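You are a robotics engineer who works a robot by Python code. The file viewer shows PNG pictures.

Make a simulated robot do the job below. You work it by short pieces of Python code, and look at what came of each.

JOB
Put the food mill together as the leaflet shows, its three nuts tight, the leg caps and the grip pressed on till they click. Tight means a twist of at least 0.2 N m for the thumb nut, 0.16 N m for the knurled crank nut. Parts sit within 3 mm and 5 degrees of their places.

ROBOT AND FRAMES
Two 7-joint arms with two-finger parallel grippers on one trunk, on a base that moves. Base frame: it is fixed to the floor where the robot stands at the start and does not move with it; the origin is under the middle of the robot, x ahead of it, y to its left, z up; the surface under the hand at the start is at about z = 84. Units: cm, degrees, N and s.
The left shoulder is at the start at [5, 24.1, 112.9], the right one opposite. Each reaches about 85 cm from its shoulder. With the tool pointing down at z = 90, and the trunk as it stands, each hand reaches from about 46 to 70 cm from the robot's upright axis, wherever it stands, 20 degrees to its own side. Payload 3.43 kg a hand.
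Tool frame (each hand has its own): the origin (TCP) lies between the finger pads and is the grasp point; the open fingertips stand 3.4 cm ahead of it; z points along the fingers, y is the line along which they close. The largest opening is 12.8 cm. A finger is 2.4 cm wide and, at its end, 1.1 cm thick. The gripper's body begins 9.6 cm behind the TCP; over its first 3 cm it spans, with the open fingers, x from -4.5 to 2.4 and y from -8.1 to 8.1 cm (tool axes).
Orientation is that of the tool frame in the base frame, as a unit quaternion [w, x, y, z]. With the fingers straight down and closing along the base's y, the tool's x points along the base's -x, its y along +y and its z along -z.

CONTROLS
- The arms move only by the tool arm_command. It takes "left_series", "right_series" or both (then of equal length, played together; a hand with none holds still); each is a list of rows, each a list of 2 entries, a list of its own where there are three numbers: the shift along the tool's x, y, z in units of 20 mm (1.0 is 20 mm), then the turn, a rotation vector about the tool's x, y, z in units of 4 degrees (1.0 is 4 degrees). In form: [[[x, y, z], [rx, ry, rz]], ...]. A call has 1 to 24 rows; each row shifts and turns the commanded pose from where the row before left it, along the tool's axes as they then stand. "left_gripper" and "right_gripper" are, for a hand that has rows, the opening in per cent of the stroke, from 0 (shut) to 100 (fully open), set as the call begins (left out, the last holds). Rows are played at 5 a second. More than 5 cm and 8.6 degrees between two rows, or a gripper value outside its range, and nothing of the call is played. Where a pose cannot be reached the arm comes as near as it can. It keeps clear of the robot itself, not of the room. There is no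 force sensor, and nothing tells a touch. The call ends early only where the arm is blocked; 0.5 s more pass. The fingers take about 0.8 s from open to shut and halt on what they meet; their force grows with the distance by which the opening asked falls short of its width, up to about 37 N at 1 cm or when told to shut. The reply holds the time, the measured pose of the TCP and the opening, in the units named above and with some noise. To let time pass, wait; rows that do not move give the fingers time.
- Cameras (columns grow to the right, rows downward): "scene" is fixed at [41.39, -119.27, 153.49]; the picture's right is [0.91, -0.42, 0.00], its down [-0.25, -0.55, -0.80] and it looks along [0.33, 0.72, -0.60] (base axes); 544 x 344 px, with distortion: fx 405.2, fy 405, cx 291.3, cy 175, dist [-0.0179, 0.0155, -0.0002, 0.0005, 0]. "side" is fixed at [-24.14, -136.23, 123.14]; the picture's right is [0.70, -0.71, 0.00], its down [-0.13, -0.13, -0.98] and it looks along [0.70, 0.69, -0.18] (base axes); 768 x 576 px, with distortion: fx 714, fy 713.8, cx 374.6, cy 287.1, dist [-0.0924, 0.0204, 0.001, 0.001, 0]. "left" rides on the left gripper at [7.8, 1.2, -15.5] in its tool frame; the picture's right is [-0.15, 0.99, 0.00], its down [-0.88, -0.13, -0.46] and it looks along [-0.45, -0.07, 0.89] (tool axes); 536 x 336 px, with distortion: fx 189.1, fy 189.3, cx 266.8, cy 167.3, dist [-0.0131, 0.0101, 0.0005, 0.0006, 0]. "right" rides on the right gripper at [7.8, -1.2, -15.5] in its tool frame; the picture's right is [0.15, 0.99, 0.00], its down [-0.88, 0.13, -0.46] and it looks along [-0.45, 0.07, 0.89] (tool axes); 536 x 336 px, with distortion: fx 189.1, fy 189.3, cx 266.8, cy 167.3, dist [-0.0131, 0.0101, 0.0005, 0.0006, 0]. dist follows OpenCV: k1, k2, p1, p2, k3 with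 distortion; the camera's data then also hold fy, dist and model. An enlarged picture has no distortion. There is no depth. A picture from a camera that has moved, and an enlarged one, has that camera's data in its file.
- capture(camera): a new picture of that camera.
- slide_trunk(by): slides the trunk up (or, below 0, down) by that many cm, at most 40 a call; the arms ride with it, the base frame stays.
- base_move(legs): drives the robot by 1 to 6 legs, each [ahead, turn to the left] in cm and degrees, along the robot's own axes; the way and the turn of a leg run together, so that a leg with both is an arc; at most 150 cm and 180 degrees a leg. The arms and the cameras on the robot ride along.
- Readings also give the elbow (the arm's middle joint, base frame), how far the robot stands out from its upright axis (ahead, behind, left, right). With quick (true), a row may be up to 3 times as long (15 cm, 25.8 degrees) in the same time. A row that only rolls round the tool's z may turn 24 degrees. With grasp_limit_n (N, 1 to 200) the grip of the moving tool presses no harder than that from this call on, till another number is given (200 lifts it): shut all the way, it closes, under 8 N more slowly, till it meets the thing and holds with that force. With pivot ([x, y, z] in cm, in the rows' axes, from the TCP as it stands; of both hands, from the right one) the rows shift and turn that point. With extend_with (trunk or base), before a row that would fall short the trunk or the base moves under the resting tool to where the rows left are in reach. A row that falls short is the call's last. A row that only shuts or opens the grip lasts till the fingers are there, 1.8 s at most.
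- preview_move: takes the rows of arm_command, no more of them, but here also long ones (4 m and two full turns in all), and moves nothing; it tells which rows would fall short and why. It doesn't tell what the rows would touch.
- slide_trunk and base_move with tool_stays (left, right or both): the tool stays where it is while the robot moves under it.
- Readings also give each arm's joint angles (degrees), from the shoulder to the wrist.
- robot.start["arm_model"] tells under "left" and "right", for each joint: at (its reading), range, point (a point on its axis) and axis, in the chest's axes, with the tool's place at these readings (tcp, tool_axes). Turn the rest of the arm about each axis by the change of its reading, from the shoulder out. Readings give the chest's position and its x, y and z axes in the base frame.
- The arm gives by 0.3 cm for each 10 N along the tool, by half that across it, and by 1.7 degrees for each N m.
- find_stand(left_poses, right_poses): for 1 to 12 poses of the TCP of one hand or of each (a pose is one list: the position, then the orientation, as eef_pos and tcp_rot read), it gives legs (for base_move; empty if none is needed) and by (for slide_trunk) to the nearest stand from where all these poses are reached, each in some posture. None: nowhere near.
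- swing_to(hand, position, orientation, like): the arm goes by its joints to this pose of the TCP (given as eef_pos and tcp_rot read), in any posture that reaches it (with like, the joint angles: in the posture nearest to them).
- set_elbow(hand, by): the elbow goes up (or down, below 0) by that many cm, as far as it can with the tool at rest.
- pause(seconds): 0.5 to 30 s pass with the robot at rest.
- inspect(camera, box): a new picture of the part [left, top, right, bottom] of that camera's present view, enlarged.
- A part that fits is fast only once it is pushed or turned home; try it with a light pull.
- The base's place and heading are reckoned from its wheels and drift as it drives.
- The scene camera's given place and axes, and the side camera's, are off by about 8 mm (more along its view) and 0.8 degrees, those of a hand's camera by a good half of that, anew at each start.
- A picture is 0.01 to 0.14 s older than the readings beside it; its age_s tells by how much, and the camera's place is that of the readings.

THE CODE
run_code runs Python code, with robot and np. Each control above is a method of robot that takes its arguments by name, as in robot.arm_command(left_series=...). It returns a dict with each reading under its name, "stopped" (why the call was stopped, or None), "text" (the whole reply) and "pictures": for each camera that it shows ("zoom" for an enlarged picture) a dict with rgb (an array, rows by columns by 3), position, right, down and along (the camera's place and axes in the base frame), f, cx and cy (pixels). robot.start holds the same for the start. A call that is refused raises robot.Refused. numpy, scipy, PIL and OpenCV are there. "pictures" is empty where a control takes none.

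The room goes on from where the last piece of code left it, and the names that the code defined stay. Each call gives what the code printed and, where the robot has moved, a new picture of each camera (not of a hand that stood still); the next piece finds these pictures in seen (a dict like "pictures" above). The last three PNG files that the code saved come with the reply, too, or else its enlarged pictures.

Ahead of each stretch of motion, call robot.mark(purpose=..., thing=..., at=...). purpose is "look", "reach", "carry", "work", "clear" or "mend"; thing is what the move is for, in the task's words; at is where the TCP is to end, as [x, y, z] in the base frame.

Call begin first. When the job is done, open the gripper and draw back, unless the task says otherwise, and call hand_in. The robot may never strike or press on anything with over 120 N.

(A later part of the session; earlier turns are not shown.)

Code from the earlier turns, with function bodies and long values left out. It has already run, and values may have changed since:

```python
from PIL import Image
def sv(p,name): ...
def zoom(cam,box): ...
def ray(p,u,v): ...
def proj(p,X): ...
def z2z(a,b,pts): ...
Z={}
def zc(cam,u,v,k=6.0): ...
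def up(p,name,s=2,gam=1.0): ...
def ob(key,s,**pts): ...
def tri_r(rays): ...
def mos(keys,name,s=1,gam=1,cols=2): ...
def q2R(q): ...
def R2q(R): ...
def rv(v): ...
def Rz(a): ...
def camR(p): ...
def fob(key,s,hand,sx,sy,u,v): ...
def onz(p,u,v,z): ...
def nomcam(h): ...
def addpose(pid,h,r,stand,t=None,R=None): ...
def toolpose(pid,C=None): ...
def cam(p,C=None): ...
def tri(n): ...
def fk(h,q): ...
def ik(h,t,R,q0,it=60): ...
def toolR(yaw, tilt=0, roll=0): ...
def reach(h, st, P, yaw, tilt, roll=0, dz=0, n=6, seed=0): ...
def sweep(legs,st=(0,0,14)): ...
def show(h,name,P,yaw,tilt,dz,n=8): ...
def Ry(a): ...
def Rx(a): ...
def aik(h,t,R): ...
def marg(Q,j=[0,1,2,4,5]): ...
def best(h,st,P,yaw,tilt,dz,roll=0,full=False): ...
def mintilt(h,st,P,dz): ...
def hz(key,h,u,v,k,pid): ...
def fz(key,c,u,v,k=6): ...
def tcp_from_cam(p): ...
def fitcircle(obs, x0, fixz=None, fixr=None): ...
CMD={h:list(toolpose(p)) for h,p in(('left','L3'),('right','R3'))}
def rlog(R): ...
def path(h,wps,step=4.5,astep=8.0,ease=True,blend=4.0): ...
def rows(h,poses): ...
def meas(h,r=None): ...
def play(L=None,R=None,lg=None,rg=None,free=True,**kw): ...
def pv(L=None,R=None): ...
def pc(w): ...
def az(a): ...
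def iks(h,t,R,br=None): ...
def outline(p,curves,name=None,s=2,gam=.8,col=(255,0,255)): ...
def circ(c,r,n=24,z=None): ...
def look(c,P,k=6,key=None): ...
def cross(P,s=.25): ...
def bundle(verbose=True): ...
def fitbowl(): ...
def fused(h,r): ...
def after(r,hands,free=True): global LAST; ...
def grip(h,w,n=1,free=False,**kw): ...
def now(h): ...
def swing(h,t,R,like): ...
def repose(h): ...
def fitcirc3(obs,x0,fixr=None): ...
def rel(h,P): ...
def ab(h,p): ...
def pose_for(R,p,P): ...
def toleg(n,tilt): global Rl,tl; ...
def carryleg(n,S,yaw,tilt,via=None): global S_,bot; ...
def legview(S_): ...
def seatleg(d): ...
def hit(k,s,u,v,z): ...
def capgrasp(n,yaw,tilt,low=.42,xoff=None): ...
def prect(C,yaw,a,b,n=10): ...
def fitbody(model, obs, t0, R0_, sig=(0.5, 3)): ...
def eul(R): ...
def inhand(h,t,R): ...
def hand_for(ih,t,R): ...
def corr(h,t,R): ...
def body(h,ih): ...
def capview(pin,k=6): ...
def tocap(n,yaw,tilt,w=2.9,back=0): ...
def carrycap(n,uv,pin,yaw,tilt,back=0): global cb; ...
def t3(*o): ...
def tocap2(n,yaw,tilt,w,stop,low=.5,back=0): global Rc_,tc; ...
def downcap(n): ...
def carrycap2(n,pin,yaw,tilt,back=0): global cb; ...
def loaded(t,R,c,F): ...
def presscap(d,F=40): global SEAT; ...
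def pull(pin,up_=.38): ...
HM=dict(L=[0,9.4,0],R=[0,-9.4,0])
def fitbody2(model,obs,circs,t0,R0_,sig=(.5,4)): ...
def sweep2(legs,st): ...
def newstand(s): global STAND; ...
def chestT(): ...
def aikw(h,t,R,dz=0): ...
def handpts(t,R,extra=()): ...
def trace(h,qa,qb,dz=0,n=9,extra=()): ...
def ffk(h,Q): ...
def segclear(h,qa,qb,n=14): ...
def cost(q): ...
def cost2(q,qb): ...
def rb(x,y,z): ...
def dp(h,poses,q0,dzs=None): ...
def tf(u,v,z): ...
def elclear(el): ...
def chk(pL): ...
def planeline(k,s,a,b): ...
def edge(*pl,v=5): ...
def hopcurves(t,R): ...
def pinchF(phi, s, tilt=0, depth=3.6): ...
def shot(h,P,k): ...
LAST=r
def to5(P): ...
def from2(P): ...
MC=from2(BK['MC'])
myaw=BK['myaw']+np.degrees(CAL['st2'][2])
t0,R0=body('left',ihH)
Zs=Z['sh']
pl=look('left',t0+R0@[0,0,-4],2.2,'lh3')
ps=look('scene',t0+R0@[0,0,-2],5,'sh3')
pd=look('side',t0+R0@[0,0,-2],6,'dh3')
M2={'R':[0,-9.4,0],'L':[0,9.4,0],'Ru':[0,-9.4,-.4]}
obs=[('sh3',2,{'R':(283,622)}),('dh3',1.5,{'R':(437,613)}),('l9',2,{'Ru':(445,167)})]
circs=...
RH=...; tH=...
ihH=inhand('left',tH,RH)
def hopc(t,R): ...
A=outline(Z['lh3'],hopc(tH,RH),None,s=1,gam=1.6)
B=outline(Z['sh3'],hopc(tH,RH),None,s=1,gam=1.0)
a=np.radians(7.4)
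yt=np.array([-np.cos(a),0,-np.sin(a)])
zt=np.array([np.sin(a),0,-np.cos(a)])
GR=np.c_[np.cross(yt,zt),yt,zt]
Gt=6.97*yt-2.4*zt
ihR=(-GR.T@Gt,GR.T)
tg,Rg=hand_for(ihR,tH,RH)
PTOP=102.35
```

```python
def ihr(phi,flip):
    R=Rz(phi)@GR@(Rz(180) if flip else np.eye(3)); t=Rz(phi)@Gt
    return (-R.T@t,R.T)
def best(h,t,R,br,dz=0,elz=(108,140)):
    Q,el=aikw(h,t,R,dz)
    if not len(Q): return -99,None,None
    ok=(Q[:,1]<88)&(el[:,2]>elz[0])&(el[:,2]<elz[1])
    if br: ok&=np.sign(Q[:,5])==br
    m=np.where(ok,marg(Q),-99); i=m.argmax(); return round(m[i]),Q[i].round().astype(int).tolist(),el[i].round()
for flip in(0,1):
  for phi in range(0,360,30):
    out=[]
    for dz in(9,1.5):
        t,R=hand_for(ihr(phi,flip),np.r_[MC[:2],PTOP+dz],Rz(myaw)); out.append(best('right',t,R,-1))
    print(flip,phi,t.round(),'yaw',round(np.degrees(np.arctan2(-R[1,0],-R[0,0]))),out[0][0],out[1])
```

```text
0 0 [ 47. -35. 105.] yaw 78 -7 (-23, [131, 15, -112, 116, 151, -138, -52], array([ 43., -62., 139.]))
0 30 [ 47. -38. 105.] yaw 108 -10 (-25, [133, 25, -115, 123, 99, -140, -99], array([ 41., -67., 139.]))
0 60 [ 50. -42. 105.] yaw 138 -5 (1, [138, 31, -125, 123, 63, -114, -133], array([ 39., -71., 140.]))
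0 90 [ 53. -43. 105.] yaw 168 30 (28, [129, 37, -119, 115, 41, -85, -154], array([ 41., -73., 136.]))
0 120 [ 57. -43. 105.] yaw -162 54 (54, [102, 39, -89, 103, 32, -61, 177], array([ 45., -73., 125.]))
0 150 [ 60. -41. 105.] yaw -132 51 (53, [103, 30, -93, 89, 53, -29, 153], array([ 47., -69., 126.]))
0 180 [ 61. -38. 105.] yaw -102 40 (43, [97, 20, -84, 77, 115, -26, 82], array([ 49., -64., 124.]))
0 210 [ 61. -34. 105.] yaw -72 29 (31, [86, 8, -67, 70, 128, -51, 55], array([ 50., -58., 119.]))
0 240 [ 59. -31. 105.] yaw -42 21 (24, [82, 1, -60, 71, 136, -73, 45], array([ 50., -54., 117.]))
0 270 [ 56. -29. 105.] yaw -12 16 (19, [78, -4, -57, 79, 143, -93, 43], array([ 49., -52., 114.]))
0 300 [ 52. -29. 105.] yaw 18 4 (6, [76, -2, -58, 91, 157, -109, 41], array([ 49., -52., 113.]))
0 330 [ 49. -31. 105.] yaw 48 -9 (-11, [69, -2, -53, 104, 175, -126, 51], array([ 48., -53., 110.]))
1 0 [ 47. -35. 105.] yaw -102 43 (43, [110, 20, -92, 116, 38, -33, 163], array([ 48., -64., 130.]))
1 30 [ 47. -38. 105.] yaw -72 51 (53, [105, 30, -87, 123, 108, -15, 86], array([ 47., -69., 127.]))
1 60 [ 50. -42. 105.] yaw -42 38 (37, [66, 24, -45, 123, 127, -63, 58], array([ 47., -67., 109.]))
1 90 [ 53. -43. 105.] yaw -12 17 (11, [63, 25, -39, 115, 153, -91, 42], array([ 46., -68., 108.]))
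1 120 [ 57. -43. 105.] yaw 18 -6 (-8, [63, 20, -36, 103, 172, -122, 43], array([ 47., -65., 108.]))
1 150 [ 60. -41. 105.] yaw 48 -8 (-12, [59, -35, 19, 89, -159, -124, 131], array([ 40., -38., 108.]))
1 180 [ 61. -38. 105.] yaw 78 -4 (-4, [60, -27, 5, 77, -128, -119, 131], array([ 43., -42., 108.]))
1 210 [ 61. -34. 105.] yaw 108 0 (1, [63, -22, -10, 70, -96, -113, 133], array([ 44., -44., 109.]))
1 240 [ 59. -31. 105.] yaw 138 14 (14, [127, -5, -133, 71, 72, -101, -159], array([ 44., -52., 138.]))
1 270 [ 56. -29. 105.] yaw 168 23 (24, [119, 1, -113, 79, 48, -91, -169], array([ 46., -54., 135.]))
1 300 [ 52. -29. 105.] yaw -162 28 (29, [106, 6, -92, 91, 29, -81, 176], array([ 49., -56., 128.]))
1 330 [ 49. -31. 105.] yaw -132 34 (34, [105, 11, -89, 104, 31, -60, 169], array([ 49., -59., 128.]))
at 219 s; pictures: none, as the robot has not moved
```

```python
tL,RL=now('left'); qL=np.array(LAST['left_joint angles']); qR=np.array(LAST['right_joint angles'])
def near(h,t,R,q0,mm=12,elz=(110,140),br=None):
    Q,el=aikw(h,t,R)
    if not len(Q): return None
    ok=(Q[:,1]<88)&(el[:,2]>elz[0])&(el[:,2]<elz[1])&(marg(Q,[0,1,2,4,5,6])>mm)
    if br: ok&=np.sign(Q[:,5])==br
    if not ok.any(): return None
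    c=np.where(ok,np.abs(Q-q0).sum(1),1e9); i=c.argmin(); return c[i],Q[i],el[i]
res=[]
for psi in(0,-12,-24,-36):
 for pit in(0,10):
  for dy in(0,-8):
    Q_=Rz(psi)@rv([-np.radians(pit),0,0]); R1=Q_@RH; t1=tH+[0,dy,0]
    l=near('left',*hand_for(ihH,t1,R1),qL)
    if l is None: continue
    for flip in(0,1):
      for phi in(-50,-25,0,25,50,130,155,180,205,230):
        g=near('right',*hand_for(ihr(phi,flip),t1,R1),qR)
        if g is None: continue
        for k in(0,180):
            f=near('right',*hand_for(ihr(phi,flip),np.r_[MC[:2],PTOP+5],Rz(myaw+k)),g[1],mm=15,br=np.sign(g[1][5]))
            if f is None: continue
            ang=np.degrees(np.linalg.norm(rlog(Rz(myaw+k)@R1.T)))
            res.append((round(l[0]+g[0]+f[0]),psi,pit,dy,flip,phi,k,round(ang),l[1].round().astype(int).tolist(),g[1].round().astype(int).tolist(),f[1].round().astype(int).tolist()))
res.sort()
for r in res[:14]: print(r)
print()
for r in [r for r in res if r[5] in(0,-25,25)][:14]: print(r)
```

```text
(612, 0, 10, -8, 0, 155, 0, 102, [82, 46, -79, 113, -12, 102, -80], [81, 59, -98, 90, 148, -2, 138], [110, 27, -97, 85, 70, -24, 141])
(661, 0, 10, -8, 0, 205, 0, 102, [82, 46, -79, 113, -12, 102, -80], [102, 37, -134, 68, -76, -61, 19], [127, 3, -130, 69, -138, -46, 8])
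(662, 0, 10, -8, 0, 230, 0, 102, [82, 46, -79, 113, -12, 102, -80], [103, 33, -132, 59, -73, -80, 17], [128, -2, -129, 67, -138, -66, 4])
(663, 0, 10, -8, 0, 180, 0, 102, [82, 46, -79, 113, -12, 102, -80], [102, 45, -132, 79, -81, -38, 22], [129, 10, -131, 75, -137, -23, 10])
(673, 0, 10, -8, 1, 50, 0, 102, [82, 46, -79, 113, -12, 102, -80], [106, 74, -103, 106, -86, -51, -12], [137, 32, -116, 121, -145, -38, -12])
(697, 0, 0, -8, 1, 50, 0, 109, [95, 45, -84, 112, -5, 103, -71], [108, 74, -115, 107, -81, -66, -10], [137, 32, -116, 121, -145, -38, -12])
(697, 0, 10, -8, 0, 130, 0, 102, [82, 46, -79, 113, -12, 102, -80], [108, 62, -132, 100, -65, 15, 7], [126, 31, -117, 96, -136, 38, 6])
(701, 0, 0, -8, 0, 205, 0, 109, [95, 45, -84, 112, -5, 103, -71], [96, 35, -131, 66, -70, -68, 21], [127, 3, -130, 69, -138, -46, 8])
(701, 0, 0, -8, 0, 230, 0, 109, [95, 45, -84, 112, -5, 103, -71], [98, 31, -130, 58, -66, -87, 19], [128, -2, -129, 67, -138, -66, 4])
(705, 0, 0, -8, 0, 180, 0, 109, [95, 45, -84, 112, -5, 103, -71], [98, 40, -134, 76, -74, -49, 24], [129, 10, -131, 75, -137, -23, 10])
(709, 0, 0, -8, 1, 25, 0, 109, [95, 45, -84, 112, -5, 103, -71], [111, 69, -113, 100, -76, -37, -4], [132, 26, -108, 120, -128, -6, -21])
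(711, 0, 0, -8, 1, -25, 0, 109, [95, 45, -84, 112, -5, 103, -71], [104, 54, -104, 79, 134, -17, 158], [98, 11, -75, 104, 35, -63, 154])
(746, 0, 10, -8, 1, -25, 0, 102, [82, 46, -79, 113, -12, 102, -80], [122, 48, -125, 78, 143, -18, 154], [98, 11, -75, 104, 35, -63, 154])
(751, 0, 0, -8, 0, 130, 0, 109, [95, 45, -84, 112, -5, 103, -71], [97, 59, -126, 98, 150, -7, 155], [92, 33, -70, 96, 38, -58, 156])

(709, 0, 0, -8, 1, 25, 0, 109, [95, 45, -84, 112, -5, 103, -71], [111, 69, -113, 100, -76, -37, -4], [132, 26, -108, 120, -128, -6, -21])
(711, 0, 0, -8, 1, -25, 0, 109, [95, 45, -84, 112, -5, 103, -71], [104, 54, -104, 79, 134, -17, 158], [98, 11, -75, 104, 35, -63, 154])
(746, 0, 10, -8, 1, -25, 0, 102, [82, 46, -79, 113, -12, 102, -80], [122, 48, -125, 78, 143, -18, 154], [98, 11, -75, 104, 35, -63, 154])
(855, 0, 10, -8, 1, 0, 0, 102, [82, 46, -79, 113, -12, 102, -80], [114, 60, -108, 89, 22, 1, -100], [114, 20, -90, 114, -133, 32, -22])
(915, 0, 0, -8, 1, 0, 0, 109, [95, 45, -84, 112, -5, 103, -71], [115, 61, -118, 90, -87, -14, 18], [110, 20, -85, 114, 49, -35, 153])
(1054, 0, 10, -8, 1, 25, 0, 102, [82, 46, -79, 113, -12, 102, -80], [65, 62, -45, 99, 98, 4, 158], [90, 24, -65, 120, -94, 36, -76])
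at 219 s; pictures: none, as the robot has not moved
```

```python
import types,dis
used=set()
def gl(co):
    for i in dis.get_instructions(co):
        if i.opname=='LOAD_GLOBAL': yield i.argval
    for c in co.co_consts:
        if isinstance(c,types.CodeType): yield from gl(c)
U={}
for n,fn in list(globals().items()):
    if isinstance(fn,types.FunctionType) and fn.__globals__ is globals():
        for x in gl(fn.__code__): 
            if x in globals() and not isinstance(globals()[x],(types.FunctionType,types.ModuleType,type)): U.setdefault(x,set()).add(n)
print({k:sorted(v)[:3] for k,v in U.items()})
print(fk('right',[0]*7)[1],fk('left',[0]*7)[1])
R0=np.array([[-1,0,0],[0,1,0],[0,0,-1.]])
print(near('left',*now('left'),qL),near('right',*now('right'),qR))
```

```text
{'robot': ['carrycap', 'carrycap2', 'carryleg'], 'OBS': ['bundle', 'ob', 'tri'], 'Z': ['bundle', 'cam', 'fz'], 'FOB': ['bundle', 'fob'], 'POSE': ['addpose', 'bundle', 'toolpose'], 'CAL': ['bundle', 'cam', 'from2'], 'WSTAND': ['after', 'bundle', 'newstand'], 'PT': ['bundle', 'capgrasp', 'carrycap'], 'SIGP': ['bundle'], 'LEVEL': ['bundle'], 'AM': ['fk', 'ik', 'reach'], 'st': ['show'], '_d': ['aik'], '_q4': ['aik'], 'PSI': ['aik'], 'R0': ['aik', 'ffk'], 'RG': ['marg'], 'CMD': ['after', 'carrycap', 'carrycap2'], 'LAST': ['chestT', 'iks', 'meas'], 'NP': ['after', 'capview', 'legview'], 'PID': ['after', 'look', 'newstand'], 'bot': ['carryleg', 'legview', 'seatleg'], 'UP': ['capview', 'carrycap', 'carrycap2'], 'Rl': ['toleg'], 'tl': ['toleg'], 'S_': ['carryleg'], 'FLOOR': ['capgrasp', 'carrycap', 'carrycap2'], 'cb': ['capview', 'carrycap', 'carrycap2'], 'PIN': ['capview', 'carrycap', 'carrycap2'], 'PTOP': ['capview', 'presscap', 'pull'], 'SEAT': ['pull'], 'tc': ['downcap', 'tocap2'], 'Rc_': ['downcap', 'tocap2'],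 'BL': ['tocap2'], 'HM': ['hopc', 'hopcurves'], 'eh': ['sweep2'], 'T14': ['chk', 'edge', 'elclear'], 'HP': ['segclear'], 'q0': ['cost', 'cost2'], 'qb': ['cost'], 'HF': ['pinchF'], 'Q': ['to5'], 's': ['to5'], 'GR': ['ihr'], 'Gt': ['ihr']}
[[-1. -0.  0.]
 [-0.  1.  0.]
 [-0.  0. -1.]] [[-1. -0.  0.]
 [-0.  1. -0.]
 [-0. -0. -1.]]
(np.float64(7.916489961485844), array([  85.9 ,   56.15,  -73.8 ,  111.77,  -42.82,   48.36, -137.61]), array([ 31.56,  16.46, 119.13])) (np.float64(7.888651466006728), array([ 118.21,   61.73, -101.48,   92.44,  100.  ,  -99.76,   49.17]), array([ 35.91, -82.81, 127.34]))
at 219 s; pictures: none, as the robot has not moved
```

```python
for flip in(0,1):
  for phi in (0,30,60,120,150,180,210,240,300,330):
    t,R=hand_for(ihr(phi,flip),np.r_[MC[:2],PTOP+1.5],Rz(myaw))
    print(flip,phi,t.round(),'yaw',round(np.degrees(np.arctan2(-R[1,0],-R[0,0]))),best('right',t,R,-1))
res=[]
for psi in(0,-12,-24):
 for pit in(0,10):
  for dy in(0,-8):
    Q_=Rz(psi)@rv([-np.radians(pit),0,0]); R1=Q_@RH; t1=tH+[0,dy,0]
    l=near('left',*hand_for(ihH,t1,R1),qL)
    if l is None: continue
    for flip in(0,1):
      for phi in(-50,-25,0,25,50,130,155,180,205,230):
        g=near('right',*hand_for(ihr(phi,flip),t1,R1),qR)
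        if g is None: continue
        for k in(0,180):
            f=near('right',*hand_for(ihr(phi,flip),np.r_[MC[:2],PTOP+5],Rz(myaw+k)),g[1],mm=10,br=np.sign(g[1][5]))
            if f is None: continue
            ang=np.degrees(np.linalg.norm(rlog(Rz(myaw+k)@R1.T)))
            res.append((round(l[0]+g[0]+f[0]),psi,pit,dy,flip,phi,k,round(ang),l[1].round().astype(int).tolist(),g[1].round().astype(int).tolist(),f[1].round().astype(int).tolist()))
res.sort()
for r in res[:12]: print(r)
print()
for r in [r for r in res if r[5] in(0,-25,25)][:12]: print(r)
```

```text
0 0 [ 47. -35. 105.] yaw 78 (39, [127, 17, -108, 116, 113, -73, 17], array([ 44., -63., 138.]))
0 30 [ 47. -38. 105.] yaw 108 (41, [124, 28, -106, 123, 109, -74, -14], array([ 44., -69., 135.]))
0 60 [ 50. -42. 105.] yaw 138 (38, [119, 38, -103, 123, 107, -77, -52], array([ 43., -73., 132.]))
0 120 [ 57. -43. 105.] yaw -162 (36, [116, 37, -107, 103, 115, -79, -132], array([ 44., -73., 131.]))
0 150 [ 60. -41. 105.] yaw -132 (33, [115, 28, -109, 89, 119, -82, -168], array([ 46., -68., 131.]))
0 180 [ 61. -38. 105.] yaw -102 (31, [116, 17, -114, 77, 125, -84, 159], array([ 47., -63., 132.]))
0 210 [ 61. -34. 105.] yaw -72 (30, [117, 7, -117, 70, 128, -85, 130], array([ 47., -57., 133.]))
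0 240 [ 59. -31. 105.] yaw -42 (26, [116, 3, -112, 71, 123, -88, 107], array([ 47., -55., 133.]))
0 300 [ 52. -29. 105.] yaw 18 (28, [116, 5, -104, 91, 114, -86, 68], array([ 47., -56., 133.]))
0 330 [ 49. -31. 105.] yaw 48 (33, [121, 10, -104, 104, 113, -81, 45], array([ 46., -59., 135.]))
1 0 [ 47. -35. 105.] yaw -102 (39, [127, 17, -108, 116, 113, -73, -163], array([ 44., -63., 138.]))
1 30 [ 47. -38. 105.] yaw -72 (41, [124, 28, -106, 123, 109, -74, 166], array([ 44., -69., 135.]))
1 60 [ 50. -42. 105.] yaw -42 (38, [119, 38, -103, 123, 107, -77, 128], array([ 43., -73., 132.]))
1 120 [ 57. -43. 105.] yaw 18 (36, [116, 37, -107, 103, 115, -79, 48], array([ 44., -73., 131.]))
1 150 [ 60. -41. 105.] yaw 48 (33, [115, 28, -109, 89, 119, -82, 12], array([ 46., -68., 131.]))
1 180 [ 61. -38. 105.] yaw 78 (31, [116, 17, -114, 77, 125, -84, -21], array([ 47., -63., 132.]))
1 210 [ 61. -34. 105.] yaw 108 (30, [117, 7, -117, 70, 128, -85, -50], array([ 47., -57., 133.]))
1 240 [ 59. -31. 105.] yaw 138 (26, [116, 3, -112, 71, 123, -88, -73], array([ 47., -55., 133.]))
1 300 [ 52. -29. 105.] yaw -162 (28, [116, 5, -104, 91, 114, -86, -112], array([ 47., -56., 133.]))
1 330 [ 49. -31. 105.] yaw -132 (33, [121, 10, -104, 104, 113, -81, -135], array([ 46., -59., 135.]))
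(438, 0, 10, 0, 0, -25, 0, 102, [70, 56, -65, 113, -39, 44, -147], [75, 37, -48, 80, 150, -78, 43], [110, 12, -87, 104, 105, -97, 44])
(445, 0, 0, 0, 0, -50, 0, 109, [86, 56, -74, 112, -43, 48, -138], [67, 28, -40, 70, 150, -84, 59], [118, 7, -98, 93, 114, -91, 60])
(446, 0, 10, 0, 0, -50, 0, 102, [70, 56, -65, 113, -39, 44, -147], [76, 31, -51, 69, 151, -84, 63], [111, 7, -90, 93, 107, -98, 63])
(447, 0, 10, -8, 0, -25, 0, 102, [76, 45, -72, 113, -50, 33, -136], [70, 43, -38, 78, 150, -89, 45], [106, 12, -83, 104, 102, -101, 45])
(454, 0, 10, -8, 0, -50, 0, 102, [76, 45, -72, 113, -50, 33, -136], [73, 37, -42, 67, 150, -94, 65], [107, 7, -86, 93, 104, -102, 64])
(460, 0, 10, 0, 0, 0, 0, 102, [70, 56, -65, 113, -39, 44, -147], [70, 44, -45, 92, 149, -72, 22], [101, 18, -77, 114, 100, -104, 23])
(479, 0, 10, -8, 0, 0, 0, 102, [76, 45, -72, 113, -50, 33, -136], [63, 48, -33, 89, 150, -84, 23], [101, 18, -77, 114, 100, -104, 23])
(480, -12, 10, 0, 0, -25, 0, 106, [75, 48, -69, 97, -29, 60, -159], [73, 47, -50, 95, 148, -62, 47], [102, 12, -79, 104, 100, -105, 46])
(487, -12, 10, -8, 0, -25, 0, 106, [78, 38, -73, 97, -33, 50, -155], [65, 52, -37, 92, 149, -74, 47], [102, 12, -79, 104, 100, -105, 46])
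(494, -12, 10, 0, 0, -50, 0, 106, [75, 48, -69, 97, -29, 60, -159], [74, 42, -53, 84, 151, -67, 65], [107, 7, -86, 93, 104, -102, 64])
(497, -12, 10, -8, 0, -50, 0, 106, [78, 38, -73, 97, -33, 50, -155], [68, 48, -42, 82, 151, -79, 66], [107, 7, -86, 93, 104, -102, 64])
(512, 0, 10, 0, 0, 25, 0, 102, [70, 56, -65, 113, -39, 44, -147], [62, 49, -40, 103, 148, -66, -1], [99, 27, -74, 120, 100, -102, -4])

(438, 0, 10, 0, 0, -25, 0, 102, [70, 56, -65, 113, -39, 44, -147], [75, 37, -48, 80, 150, -78, 43], [110, 12, -87, 104, 105, -97, 44])
(447, 0, 10, -8, 0, -25, 0, 102, [76, 45, -72, 113, -50, 33, -136], [70, 43, -38, 78, 150, -89, 45], [106, 12, -83, 104, 102, -101, 45])
(460, 0, 10, 0, 0, 0, 0, 102, [70, 56, -65, 113, -39, 44, -147], [70, 44, -45, 92, 149, -72, 22], [101, 18, -77, 114, 100, -104, 23])
(479, 0, 10, -8, 0, 0, 0, 102, [76, 45, -72, 113, -50, 33, -136], [63, 48, -33, 89, 150, -84, 23], [101, 18, -77, 114, 100, -104, 23])
(480, -12, 10, 0, 0, -25, 0, 106, [75, 48, -69, 97, -29, 60, -159], [73, 47, -50, 95, 148, -62, 47], [102, 12, -79, 104, 100, -105, 46])
(487, -12, 10, -8, 0, -25, 0, 106, [78, 38, -73, 97, -33, 50, -155], [65, 52, -37, 92, 149, -74, 47], [102, 12, -79, 104, 100, -105, 46])
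(512, 0, 10, 0, 0, 25, 0, 102, [70, 56, -65, 113, -39, 44, -147], [62, 49, -40, 103, 148, -66, -1], [99, 27, -74, 120, 100, -102, -4])
(518, -12, 10, 0, 0, 0, 0, 106, [75, 48, -69, 97, -29, 60, -159], [73, 55, -52, 106, 151, -53, 23], [101, 18, -77, 114, 100, -104, 23])
(538, -12, 10, -8, 0, 0, 0, 106, [78, 38, -73, 97, -33, 50, -155], [61, 61, -36, 102, 152, -67, 23], [101, 18, -77, 114, 100, -104, 23])
(553, 0, 0, 0, 1, -25, 0, 109, [86, 56, -74, 112, -43, 48, -138], [103, 46, -102, 82, 16, 74, 6], [130, 10, -107, 104, -59, 79, 36])
(555, -12, 10, -8, 1, -25, 0, 106, [78, 38, -73, 97, -33, 50, -155], [108, 62, -99, 92, 2, 68, 21], [130, 10, -107, 104, -59, 79, 36])
(559, 0, 0, 0, 1, 0, 0, 109, [86, 56, -74, 112, -43, 48, -138], [106, 54, -105, 94, 17, 67, -21], [131, 18, -106, 114, -62, 76, 14])
at 219 s; pictures: none, as the robot has not moved
```

```python
ihR=ihr(0,0)
R1=Rz(-8)@rv([-np.radians(10),0,0])@RH; t1=tH+[0,-1,1.5]
tl_,Rl_=hand_for(ihH,t1,R1); tg,Rg=hand_for(ihR,t1,R1)
print(tl_,tg,Rg[:,2]); print(near('left',tl_,Rl_,qL),near('right',tg,Rg,qR,mm=8),near('right',tg-Rg[:,2]*4.5,Rg,qR,mm=8))
PR=path('right',[(tg-Rg[:,2]*9+[0,0,-1.5],Rg@rv([np.radians(0),0,0])),(tg-Rg[:,2]*4.5,Rg)])
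pre=tg-Rg[:,2]*4.5
Rm=CMD['right'][1]@rv(.9*rlog(CMD['right'][1].T@Rg))
PR=path('right',[(tg-Rg[:,2]*8+[0,0,-1.5],Rm),(pre,Rg)],blend=3)
PL=path('left',[(tl_,Rl_)],astep=3,step=1)
print(len(PL),len(PR))
for t,R in PR: 
    n_=near('right',t,R,qR,mm=5); print(t.round(1),handpts(t,R)[:,2].min().round(1),None if n_ is None else (n_[1].round(),n_[2].round()))
pv(L=PL,R=PR)
```

```text
[ 54.62 -28.06 117.12] [ 55.04 -38.26 128.38] [-0.21  0.98 -0.06]
(np.float64(62.02234791036815), array([  75.85,   49.56,  -67.54,  102.3 ,  -32.36,   53.89, -152.95]), array([ 33.94,  14.37, 115.4 ])) (np.float64(224.37239650157377), array([ 77.55,  54.  , -54.91, 100.24, 155.79, -59.6 ,  20.7 ]), array([ 40.38, -80.15, 116.84])) (np.float64(224.3601676570661), array([ 69.65,  54.1 , -42.22,  96.18, 151.93, -69.03,  23.85]), array([ 39.64, -80.43, 114.62]))
6 13
[ 62.3 -66.7 111.8] 107.8 (array([ 113.,   63.,  -93.,   92.,  101., -101.,   49.]), array([ 36., -83., 126.]))
[ 61.7 -64.7 113.3] 108.5 (array([117.,  64., -96.,  92., 108., -98.,  46.]), array([ 35., -83., 127.]))
[ 61.2 -62.7 114.8] 109.2 (array([120.,  65., -99.,  92., 116., -94.,  43.]), array([ 34., -84., 127.]))
[ 60.7 -60.7 116.4] 110.0 (array([114.,  66., -90.,  92., 120., -94.,  42.]), array([ 34., -84., 126.]))
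[ 60.1 -58.7 117.9] 110.9 (array([116.,  67., -91.,  91., 127., -90.,  39.]), array([ 34., -84., 126.]))
[ 59.6 -56.7 119.4] 111.9 (array([116.,  67., -92.,  92., 133., -87.,  36.]), array([ 34., -84., 126.]))
[ 59.  -54.6 120.9] 113.0 (array([115.,  68., -92.,  92., 140., -83.,  32.]), array([ 34., -85., 126.]))
[ 58.5 -52.6 122.4] 114.3 (array([113.,  68., -91.,  92., 146., -80.,  29.]), array([ 34., -85., 125.]))
[ 57.9 -50.6 123.9] 115.6 (array([ 120.,   67., -101.,   93.,  157.,  -75.,   21.]), array([ 34., -85., 126.]))
[ 57.4 -48.6 125.5] 117.2 (array([106.,  67., -86.,  93., 158., -73.,  20.]), array([ 35., -84., 124.]))
[ 56.8 -46.5 126.9] 118.8 (array([ 86.,  63., -61.,  94., 155., -73.,  23.]), array([ 37., -83., 120.]))
[ 56.2 -43.9 128.2] 120.2 (array([ 76.,  58., -50.,  96., 155., -70.,  22.]), array([ 39., -82., 117.]))
[ 56.  -42.7 128.6] 120.8 (array([ 74.,  57., -49.,  96., 157., -67.,  20.]), array([ 39., -81., 116.]))
13 rows: every row is in reach
at 219 s; pictures: scene, side
```

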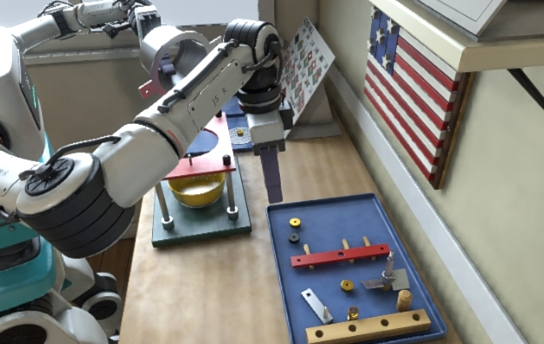

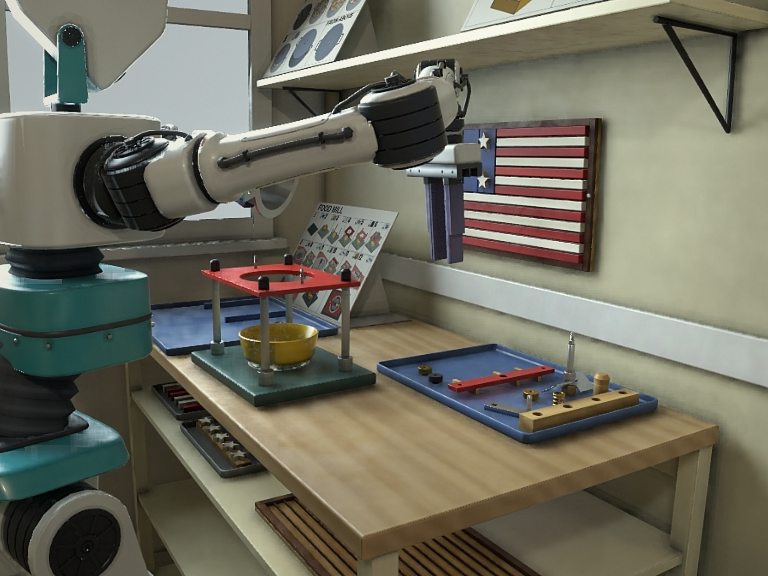

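```python
robot.mark(purpose='mend',thing='hopper',at=[float(x) for x in pre])
r=play(L=PL,R=PR,rg=pc(4.4))
tH,RH=body('left',ihH); print(tH,RH)
p=look('right',tH,1.3,'rh1'); outline(p,hopc(tH,RH),'a.png',s=2,gam=1.0)
p=look('left',tH+RH@[0,0,-4],1.8,'lh4'); outline(p,hopc(tH,RH),'b.png',s=2,gam=1.3)
```

```text
left t=222 at [ 54.57 -28.05 117.11] err [-0.05  0.01 -0.01] [-0.09  0.21  0.07] w 1.4 q [74, 49, -65, 102, -34, 54, -152] el [ 34  14 115] chest 120.32 
right t=222 at [ 56.04 -42.8  128.69] err [ 0.06 -0.15  0.04] [ 0.2  0.1 -0.2] w 4.37 q [80, 59, -58, 97, 162, -66, 15] el [ 38 -82 118] chest 120.32 
[ 56.01 -35.99 121.43] [[ 0.18  0.96  0.23]
 [ 0.11  0.22 -0.97]
 [-0.98  0.2  -0.07]]
at 222 s; pictures: scene, right, left, side, a.png, b.png
```

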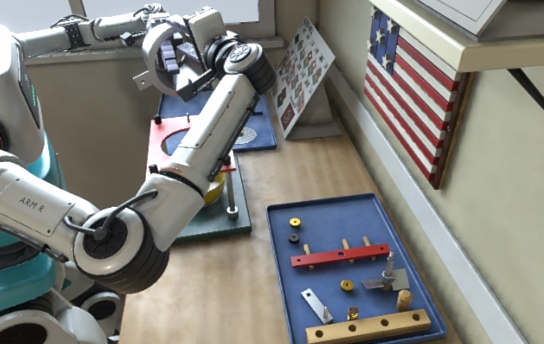

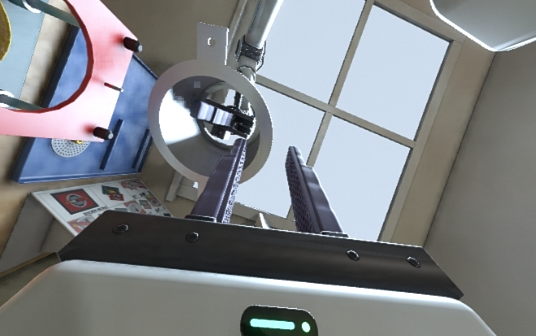

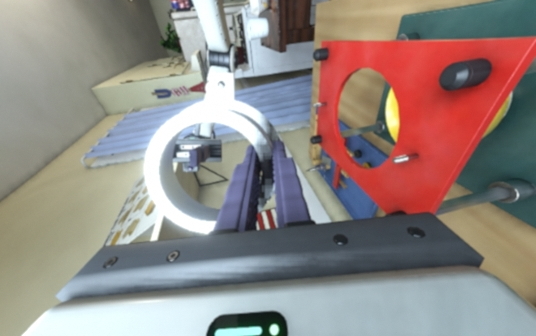

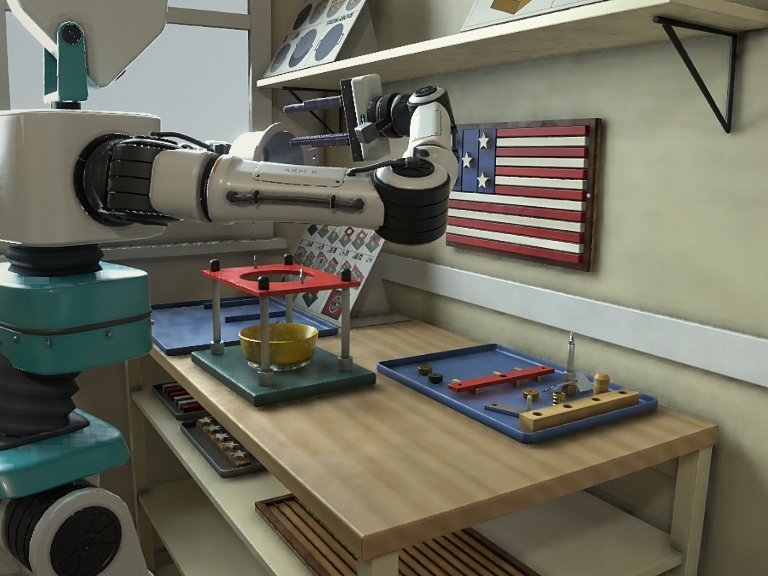

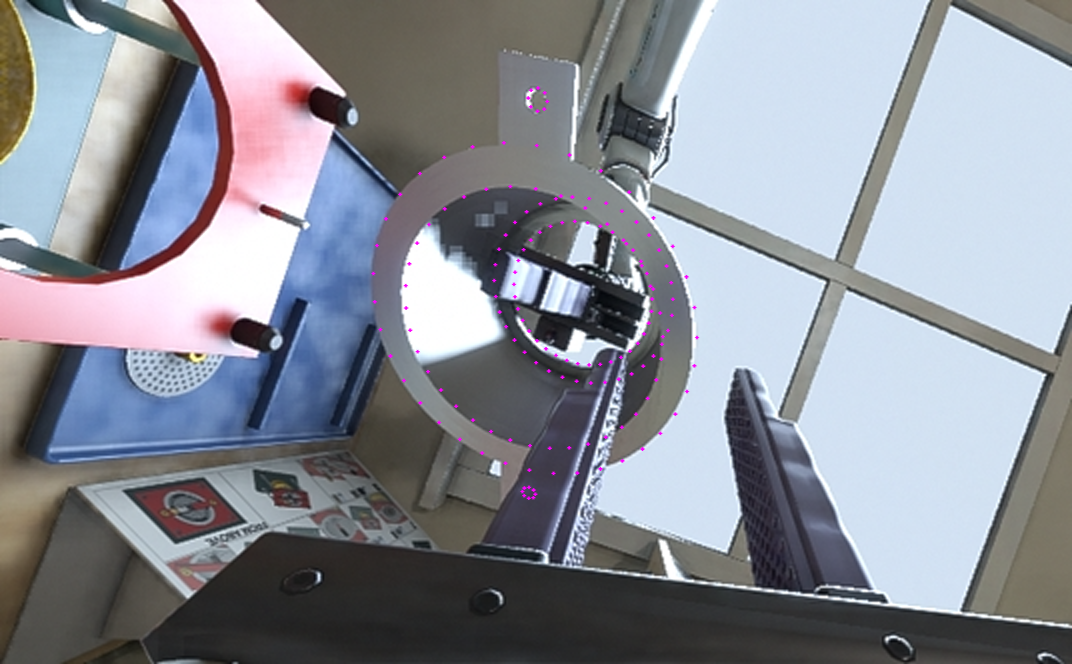

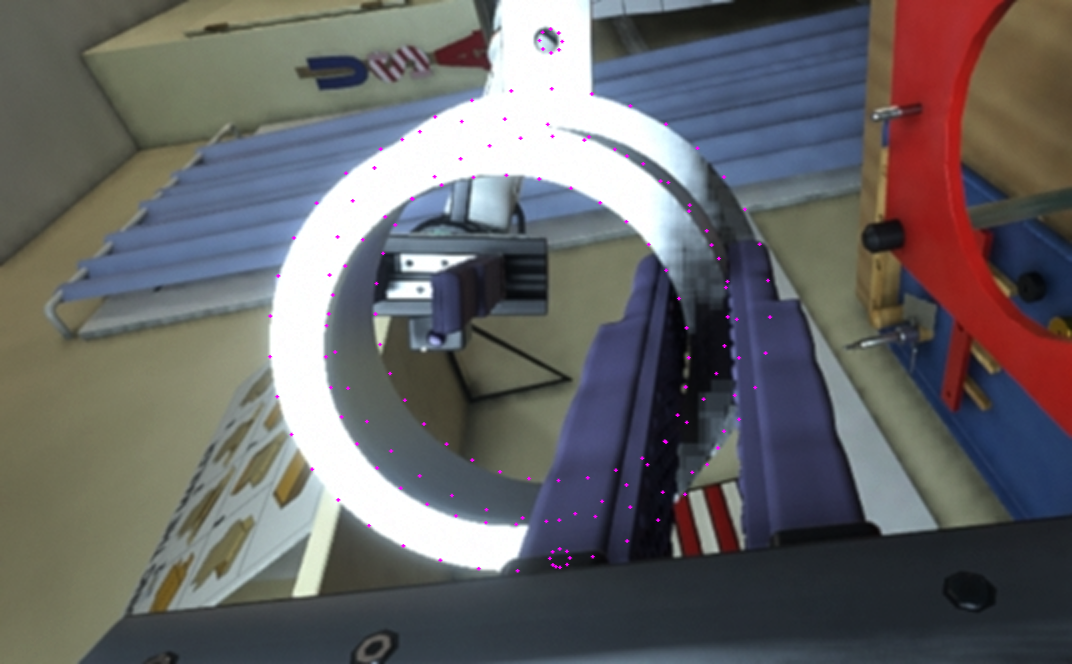

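```python
obs=[('rh1',2,{'R':(537,99)}),('lh4',2,{'Ru':(546,39)})]
circs=[('rh1',2,7.85,0,[(373,275),(398,195),(470,148),(640,200),(692,320),(668,420),(420,415)]),('rh1',2,6.27,0,[(401,280),(440,200),(510,186),(662,330),(640,410),(450,410)]),
('lh4',2,5.66,-7.85,[(271,350),(320,480),(420,552),(310,215)]),('lh4',2,4.38,-7.85,[(325,350),(420,185),(500,175),(600,205),(400,497)])]
t2,R2=fitbody2(M2,obs,circs,tH,RH,sig=(.3,2)); print(t2-tH,np.degrees(rlog(R2@RH.T)))
tH,RH=t2,R2; ihH=inhand('left',tH,RH)
Gt=6.97*yt-2.15*zt; ihR=ihr(0,0)
tg,Rg=hand_for(ihR,tH,RH); tc_,Rc2=corr('right',tg,Rg); print(tg,tc_)
PR=path('right',[(tc_,Rc2)],step=1.5); pv(R=PR)
```

```text
fit res 4.3
[ 0.04 -0.13 -0.06] [1.08 1.02 0.2 ]
[ 55.16 -38.25 128.29] [ 55.12 -38.17 128.27]
5 rows: every row is in reach
at 222 s; pictures: scene, side
```

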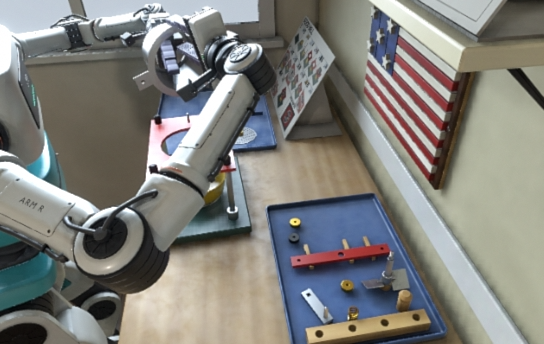

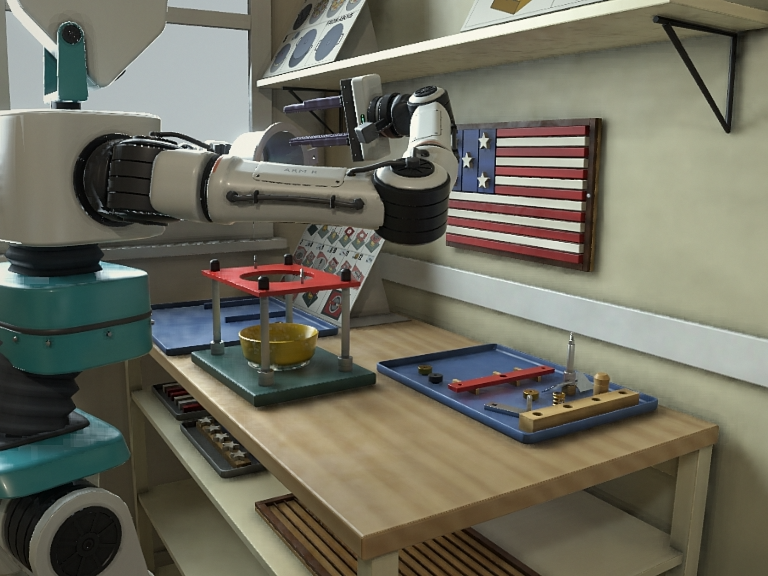

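```python
robot.mark(purpose='mend',thing='hopper',at=[float(x) for x in tg])
r=play(R=PR)
e=now('right')[0]-tg; print('off in tool axes',Rg.T@e)
if np.linalg.norm(e)<.3 and not r['stopped']:
    r=grip('right',0,grasp_limit_n=200); repose('left')
    tH,RH=body('left',ihH)
    p=look('right',tH,1.3,'rh2'); outline(p,hopc(tH,RH),'a.png',s=2,gam=1.0)
    p=look('left',tH+RH@[0,0,-4],1.8,'lh5'); outline(p,hopc(tH,RH),'b.png',s=2,gam=1.3)
    print(inhand('right',tH,RH),ihR)
```

```text
right t=224 at [ 55.15 -38.16 128.27] err [0.03 0.01 0.01] [-0.15  0.02 -0.06] w 4.37 q [75, 53, -52, 100, 155, -60, 22] el [ 40 -80 116] chest 119.79 
off in tool axes [-0.01 -0.02  0.1 ]
right t=225 at [ 55.14 -38.18 128.3 ] err [ 0.01 -0.02  0.03] [-0.37 -0.51 -0.21] w 1.63 q [75, 53, -52, 100, 154, -60, 22] el [ 41 -80 116] chest 119.81 
(array([ 0.11, -6.98,  2.26]), array([[ 0.01, -1.  ,  0.  ],
       [-0.99, -0.01, -0.14],
       [ 0.14, -0.  , -0.99]])) (array([ 0.  , -6.97,  2.15]), array([[ 0.  , -1.  ,  0.  ],
       [-0.99,  0.  , -0.13],
       [ 0.13,  0.  , -0.99]]))
at 225 s; pictures: scene, right, side, a.png, b.png
```

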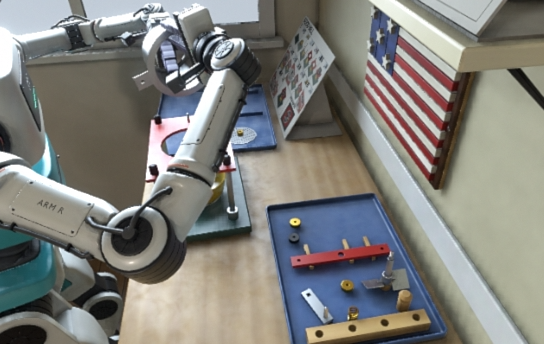

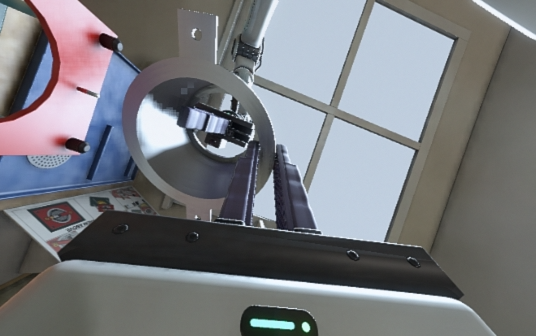

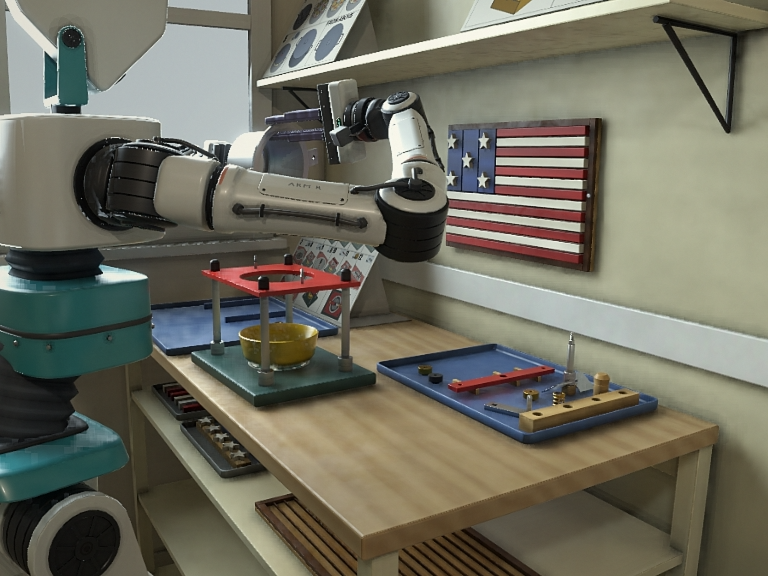

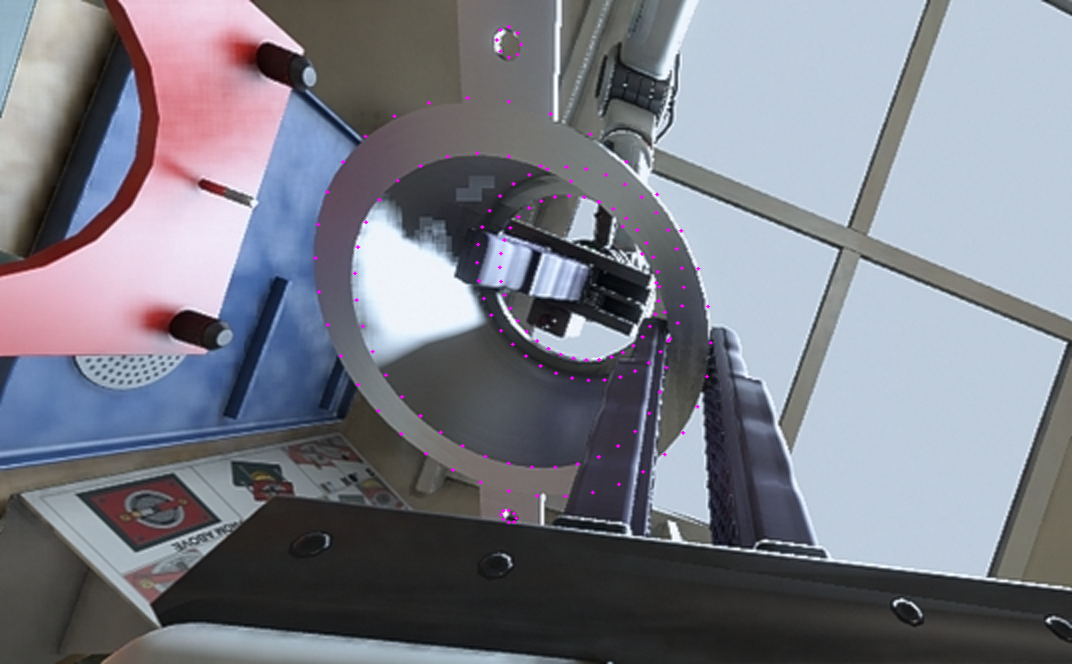

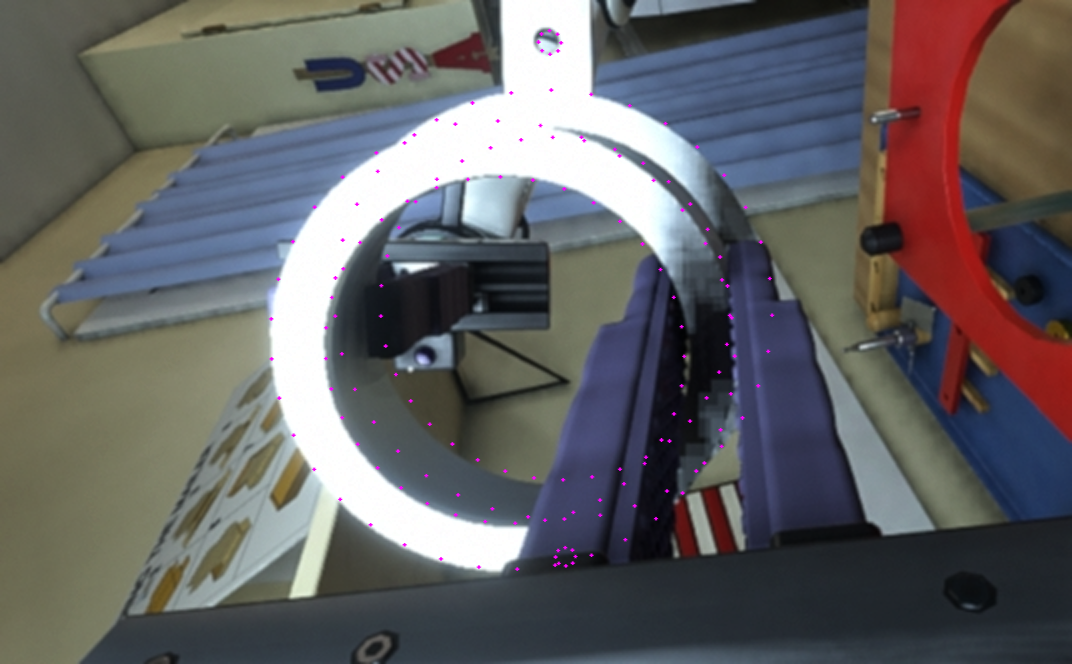

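```python
ihR=inhand('right',tH,RH)
tl_,Rl_=CMD['left']; tb=tl_-Rl_[:,2]*11
robot.mark(purpose='mend',thing='hopper',at=[float(x) for x in tb])
r=grip('left',4.6)
r=play(L=path('left',[(tb,Rl_)],step=2.5)); repose('right'); print(LAST['right_gripper_width'])
tH,RH=body('right',ihR)
p=look('right',tH,1.3,'rh3'); outline(p,hopc(tH,RH),'a.png',s=2,gam=1.0)
p=look('left',tH+RH@[0,0,-4],2.2,'lh6'); outline(p,hopc(tH,RH),'b.png',s=2,gam=1.3)
```

```text
left t=226 at [ 54.63 -28.01 117.27] err [0.03 0.05 0.15] [-0.05 -0.23 -0.02] w 4.6 q [74, 49, -65, 102, -34, 55, -152] el [ 34  14 115] chest 119.81 
left t=227 at [ 55.16 -17.31 119.42] err [-0.06  0.01  0.03] [-0.04 -0.19  0.01] w 4.6 q [73, 58, -59, 94, -27, 72, -157] el [ 30  17 116] chest 120.17 
1.62
at 227 s; pictures: scene, left, side, a.png, b.png
```

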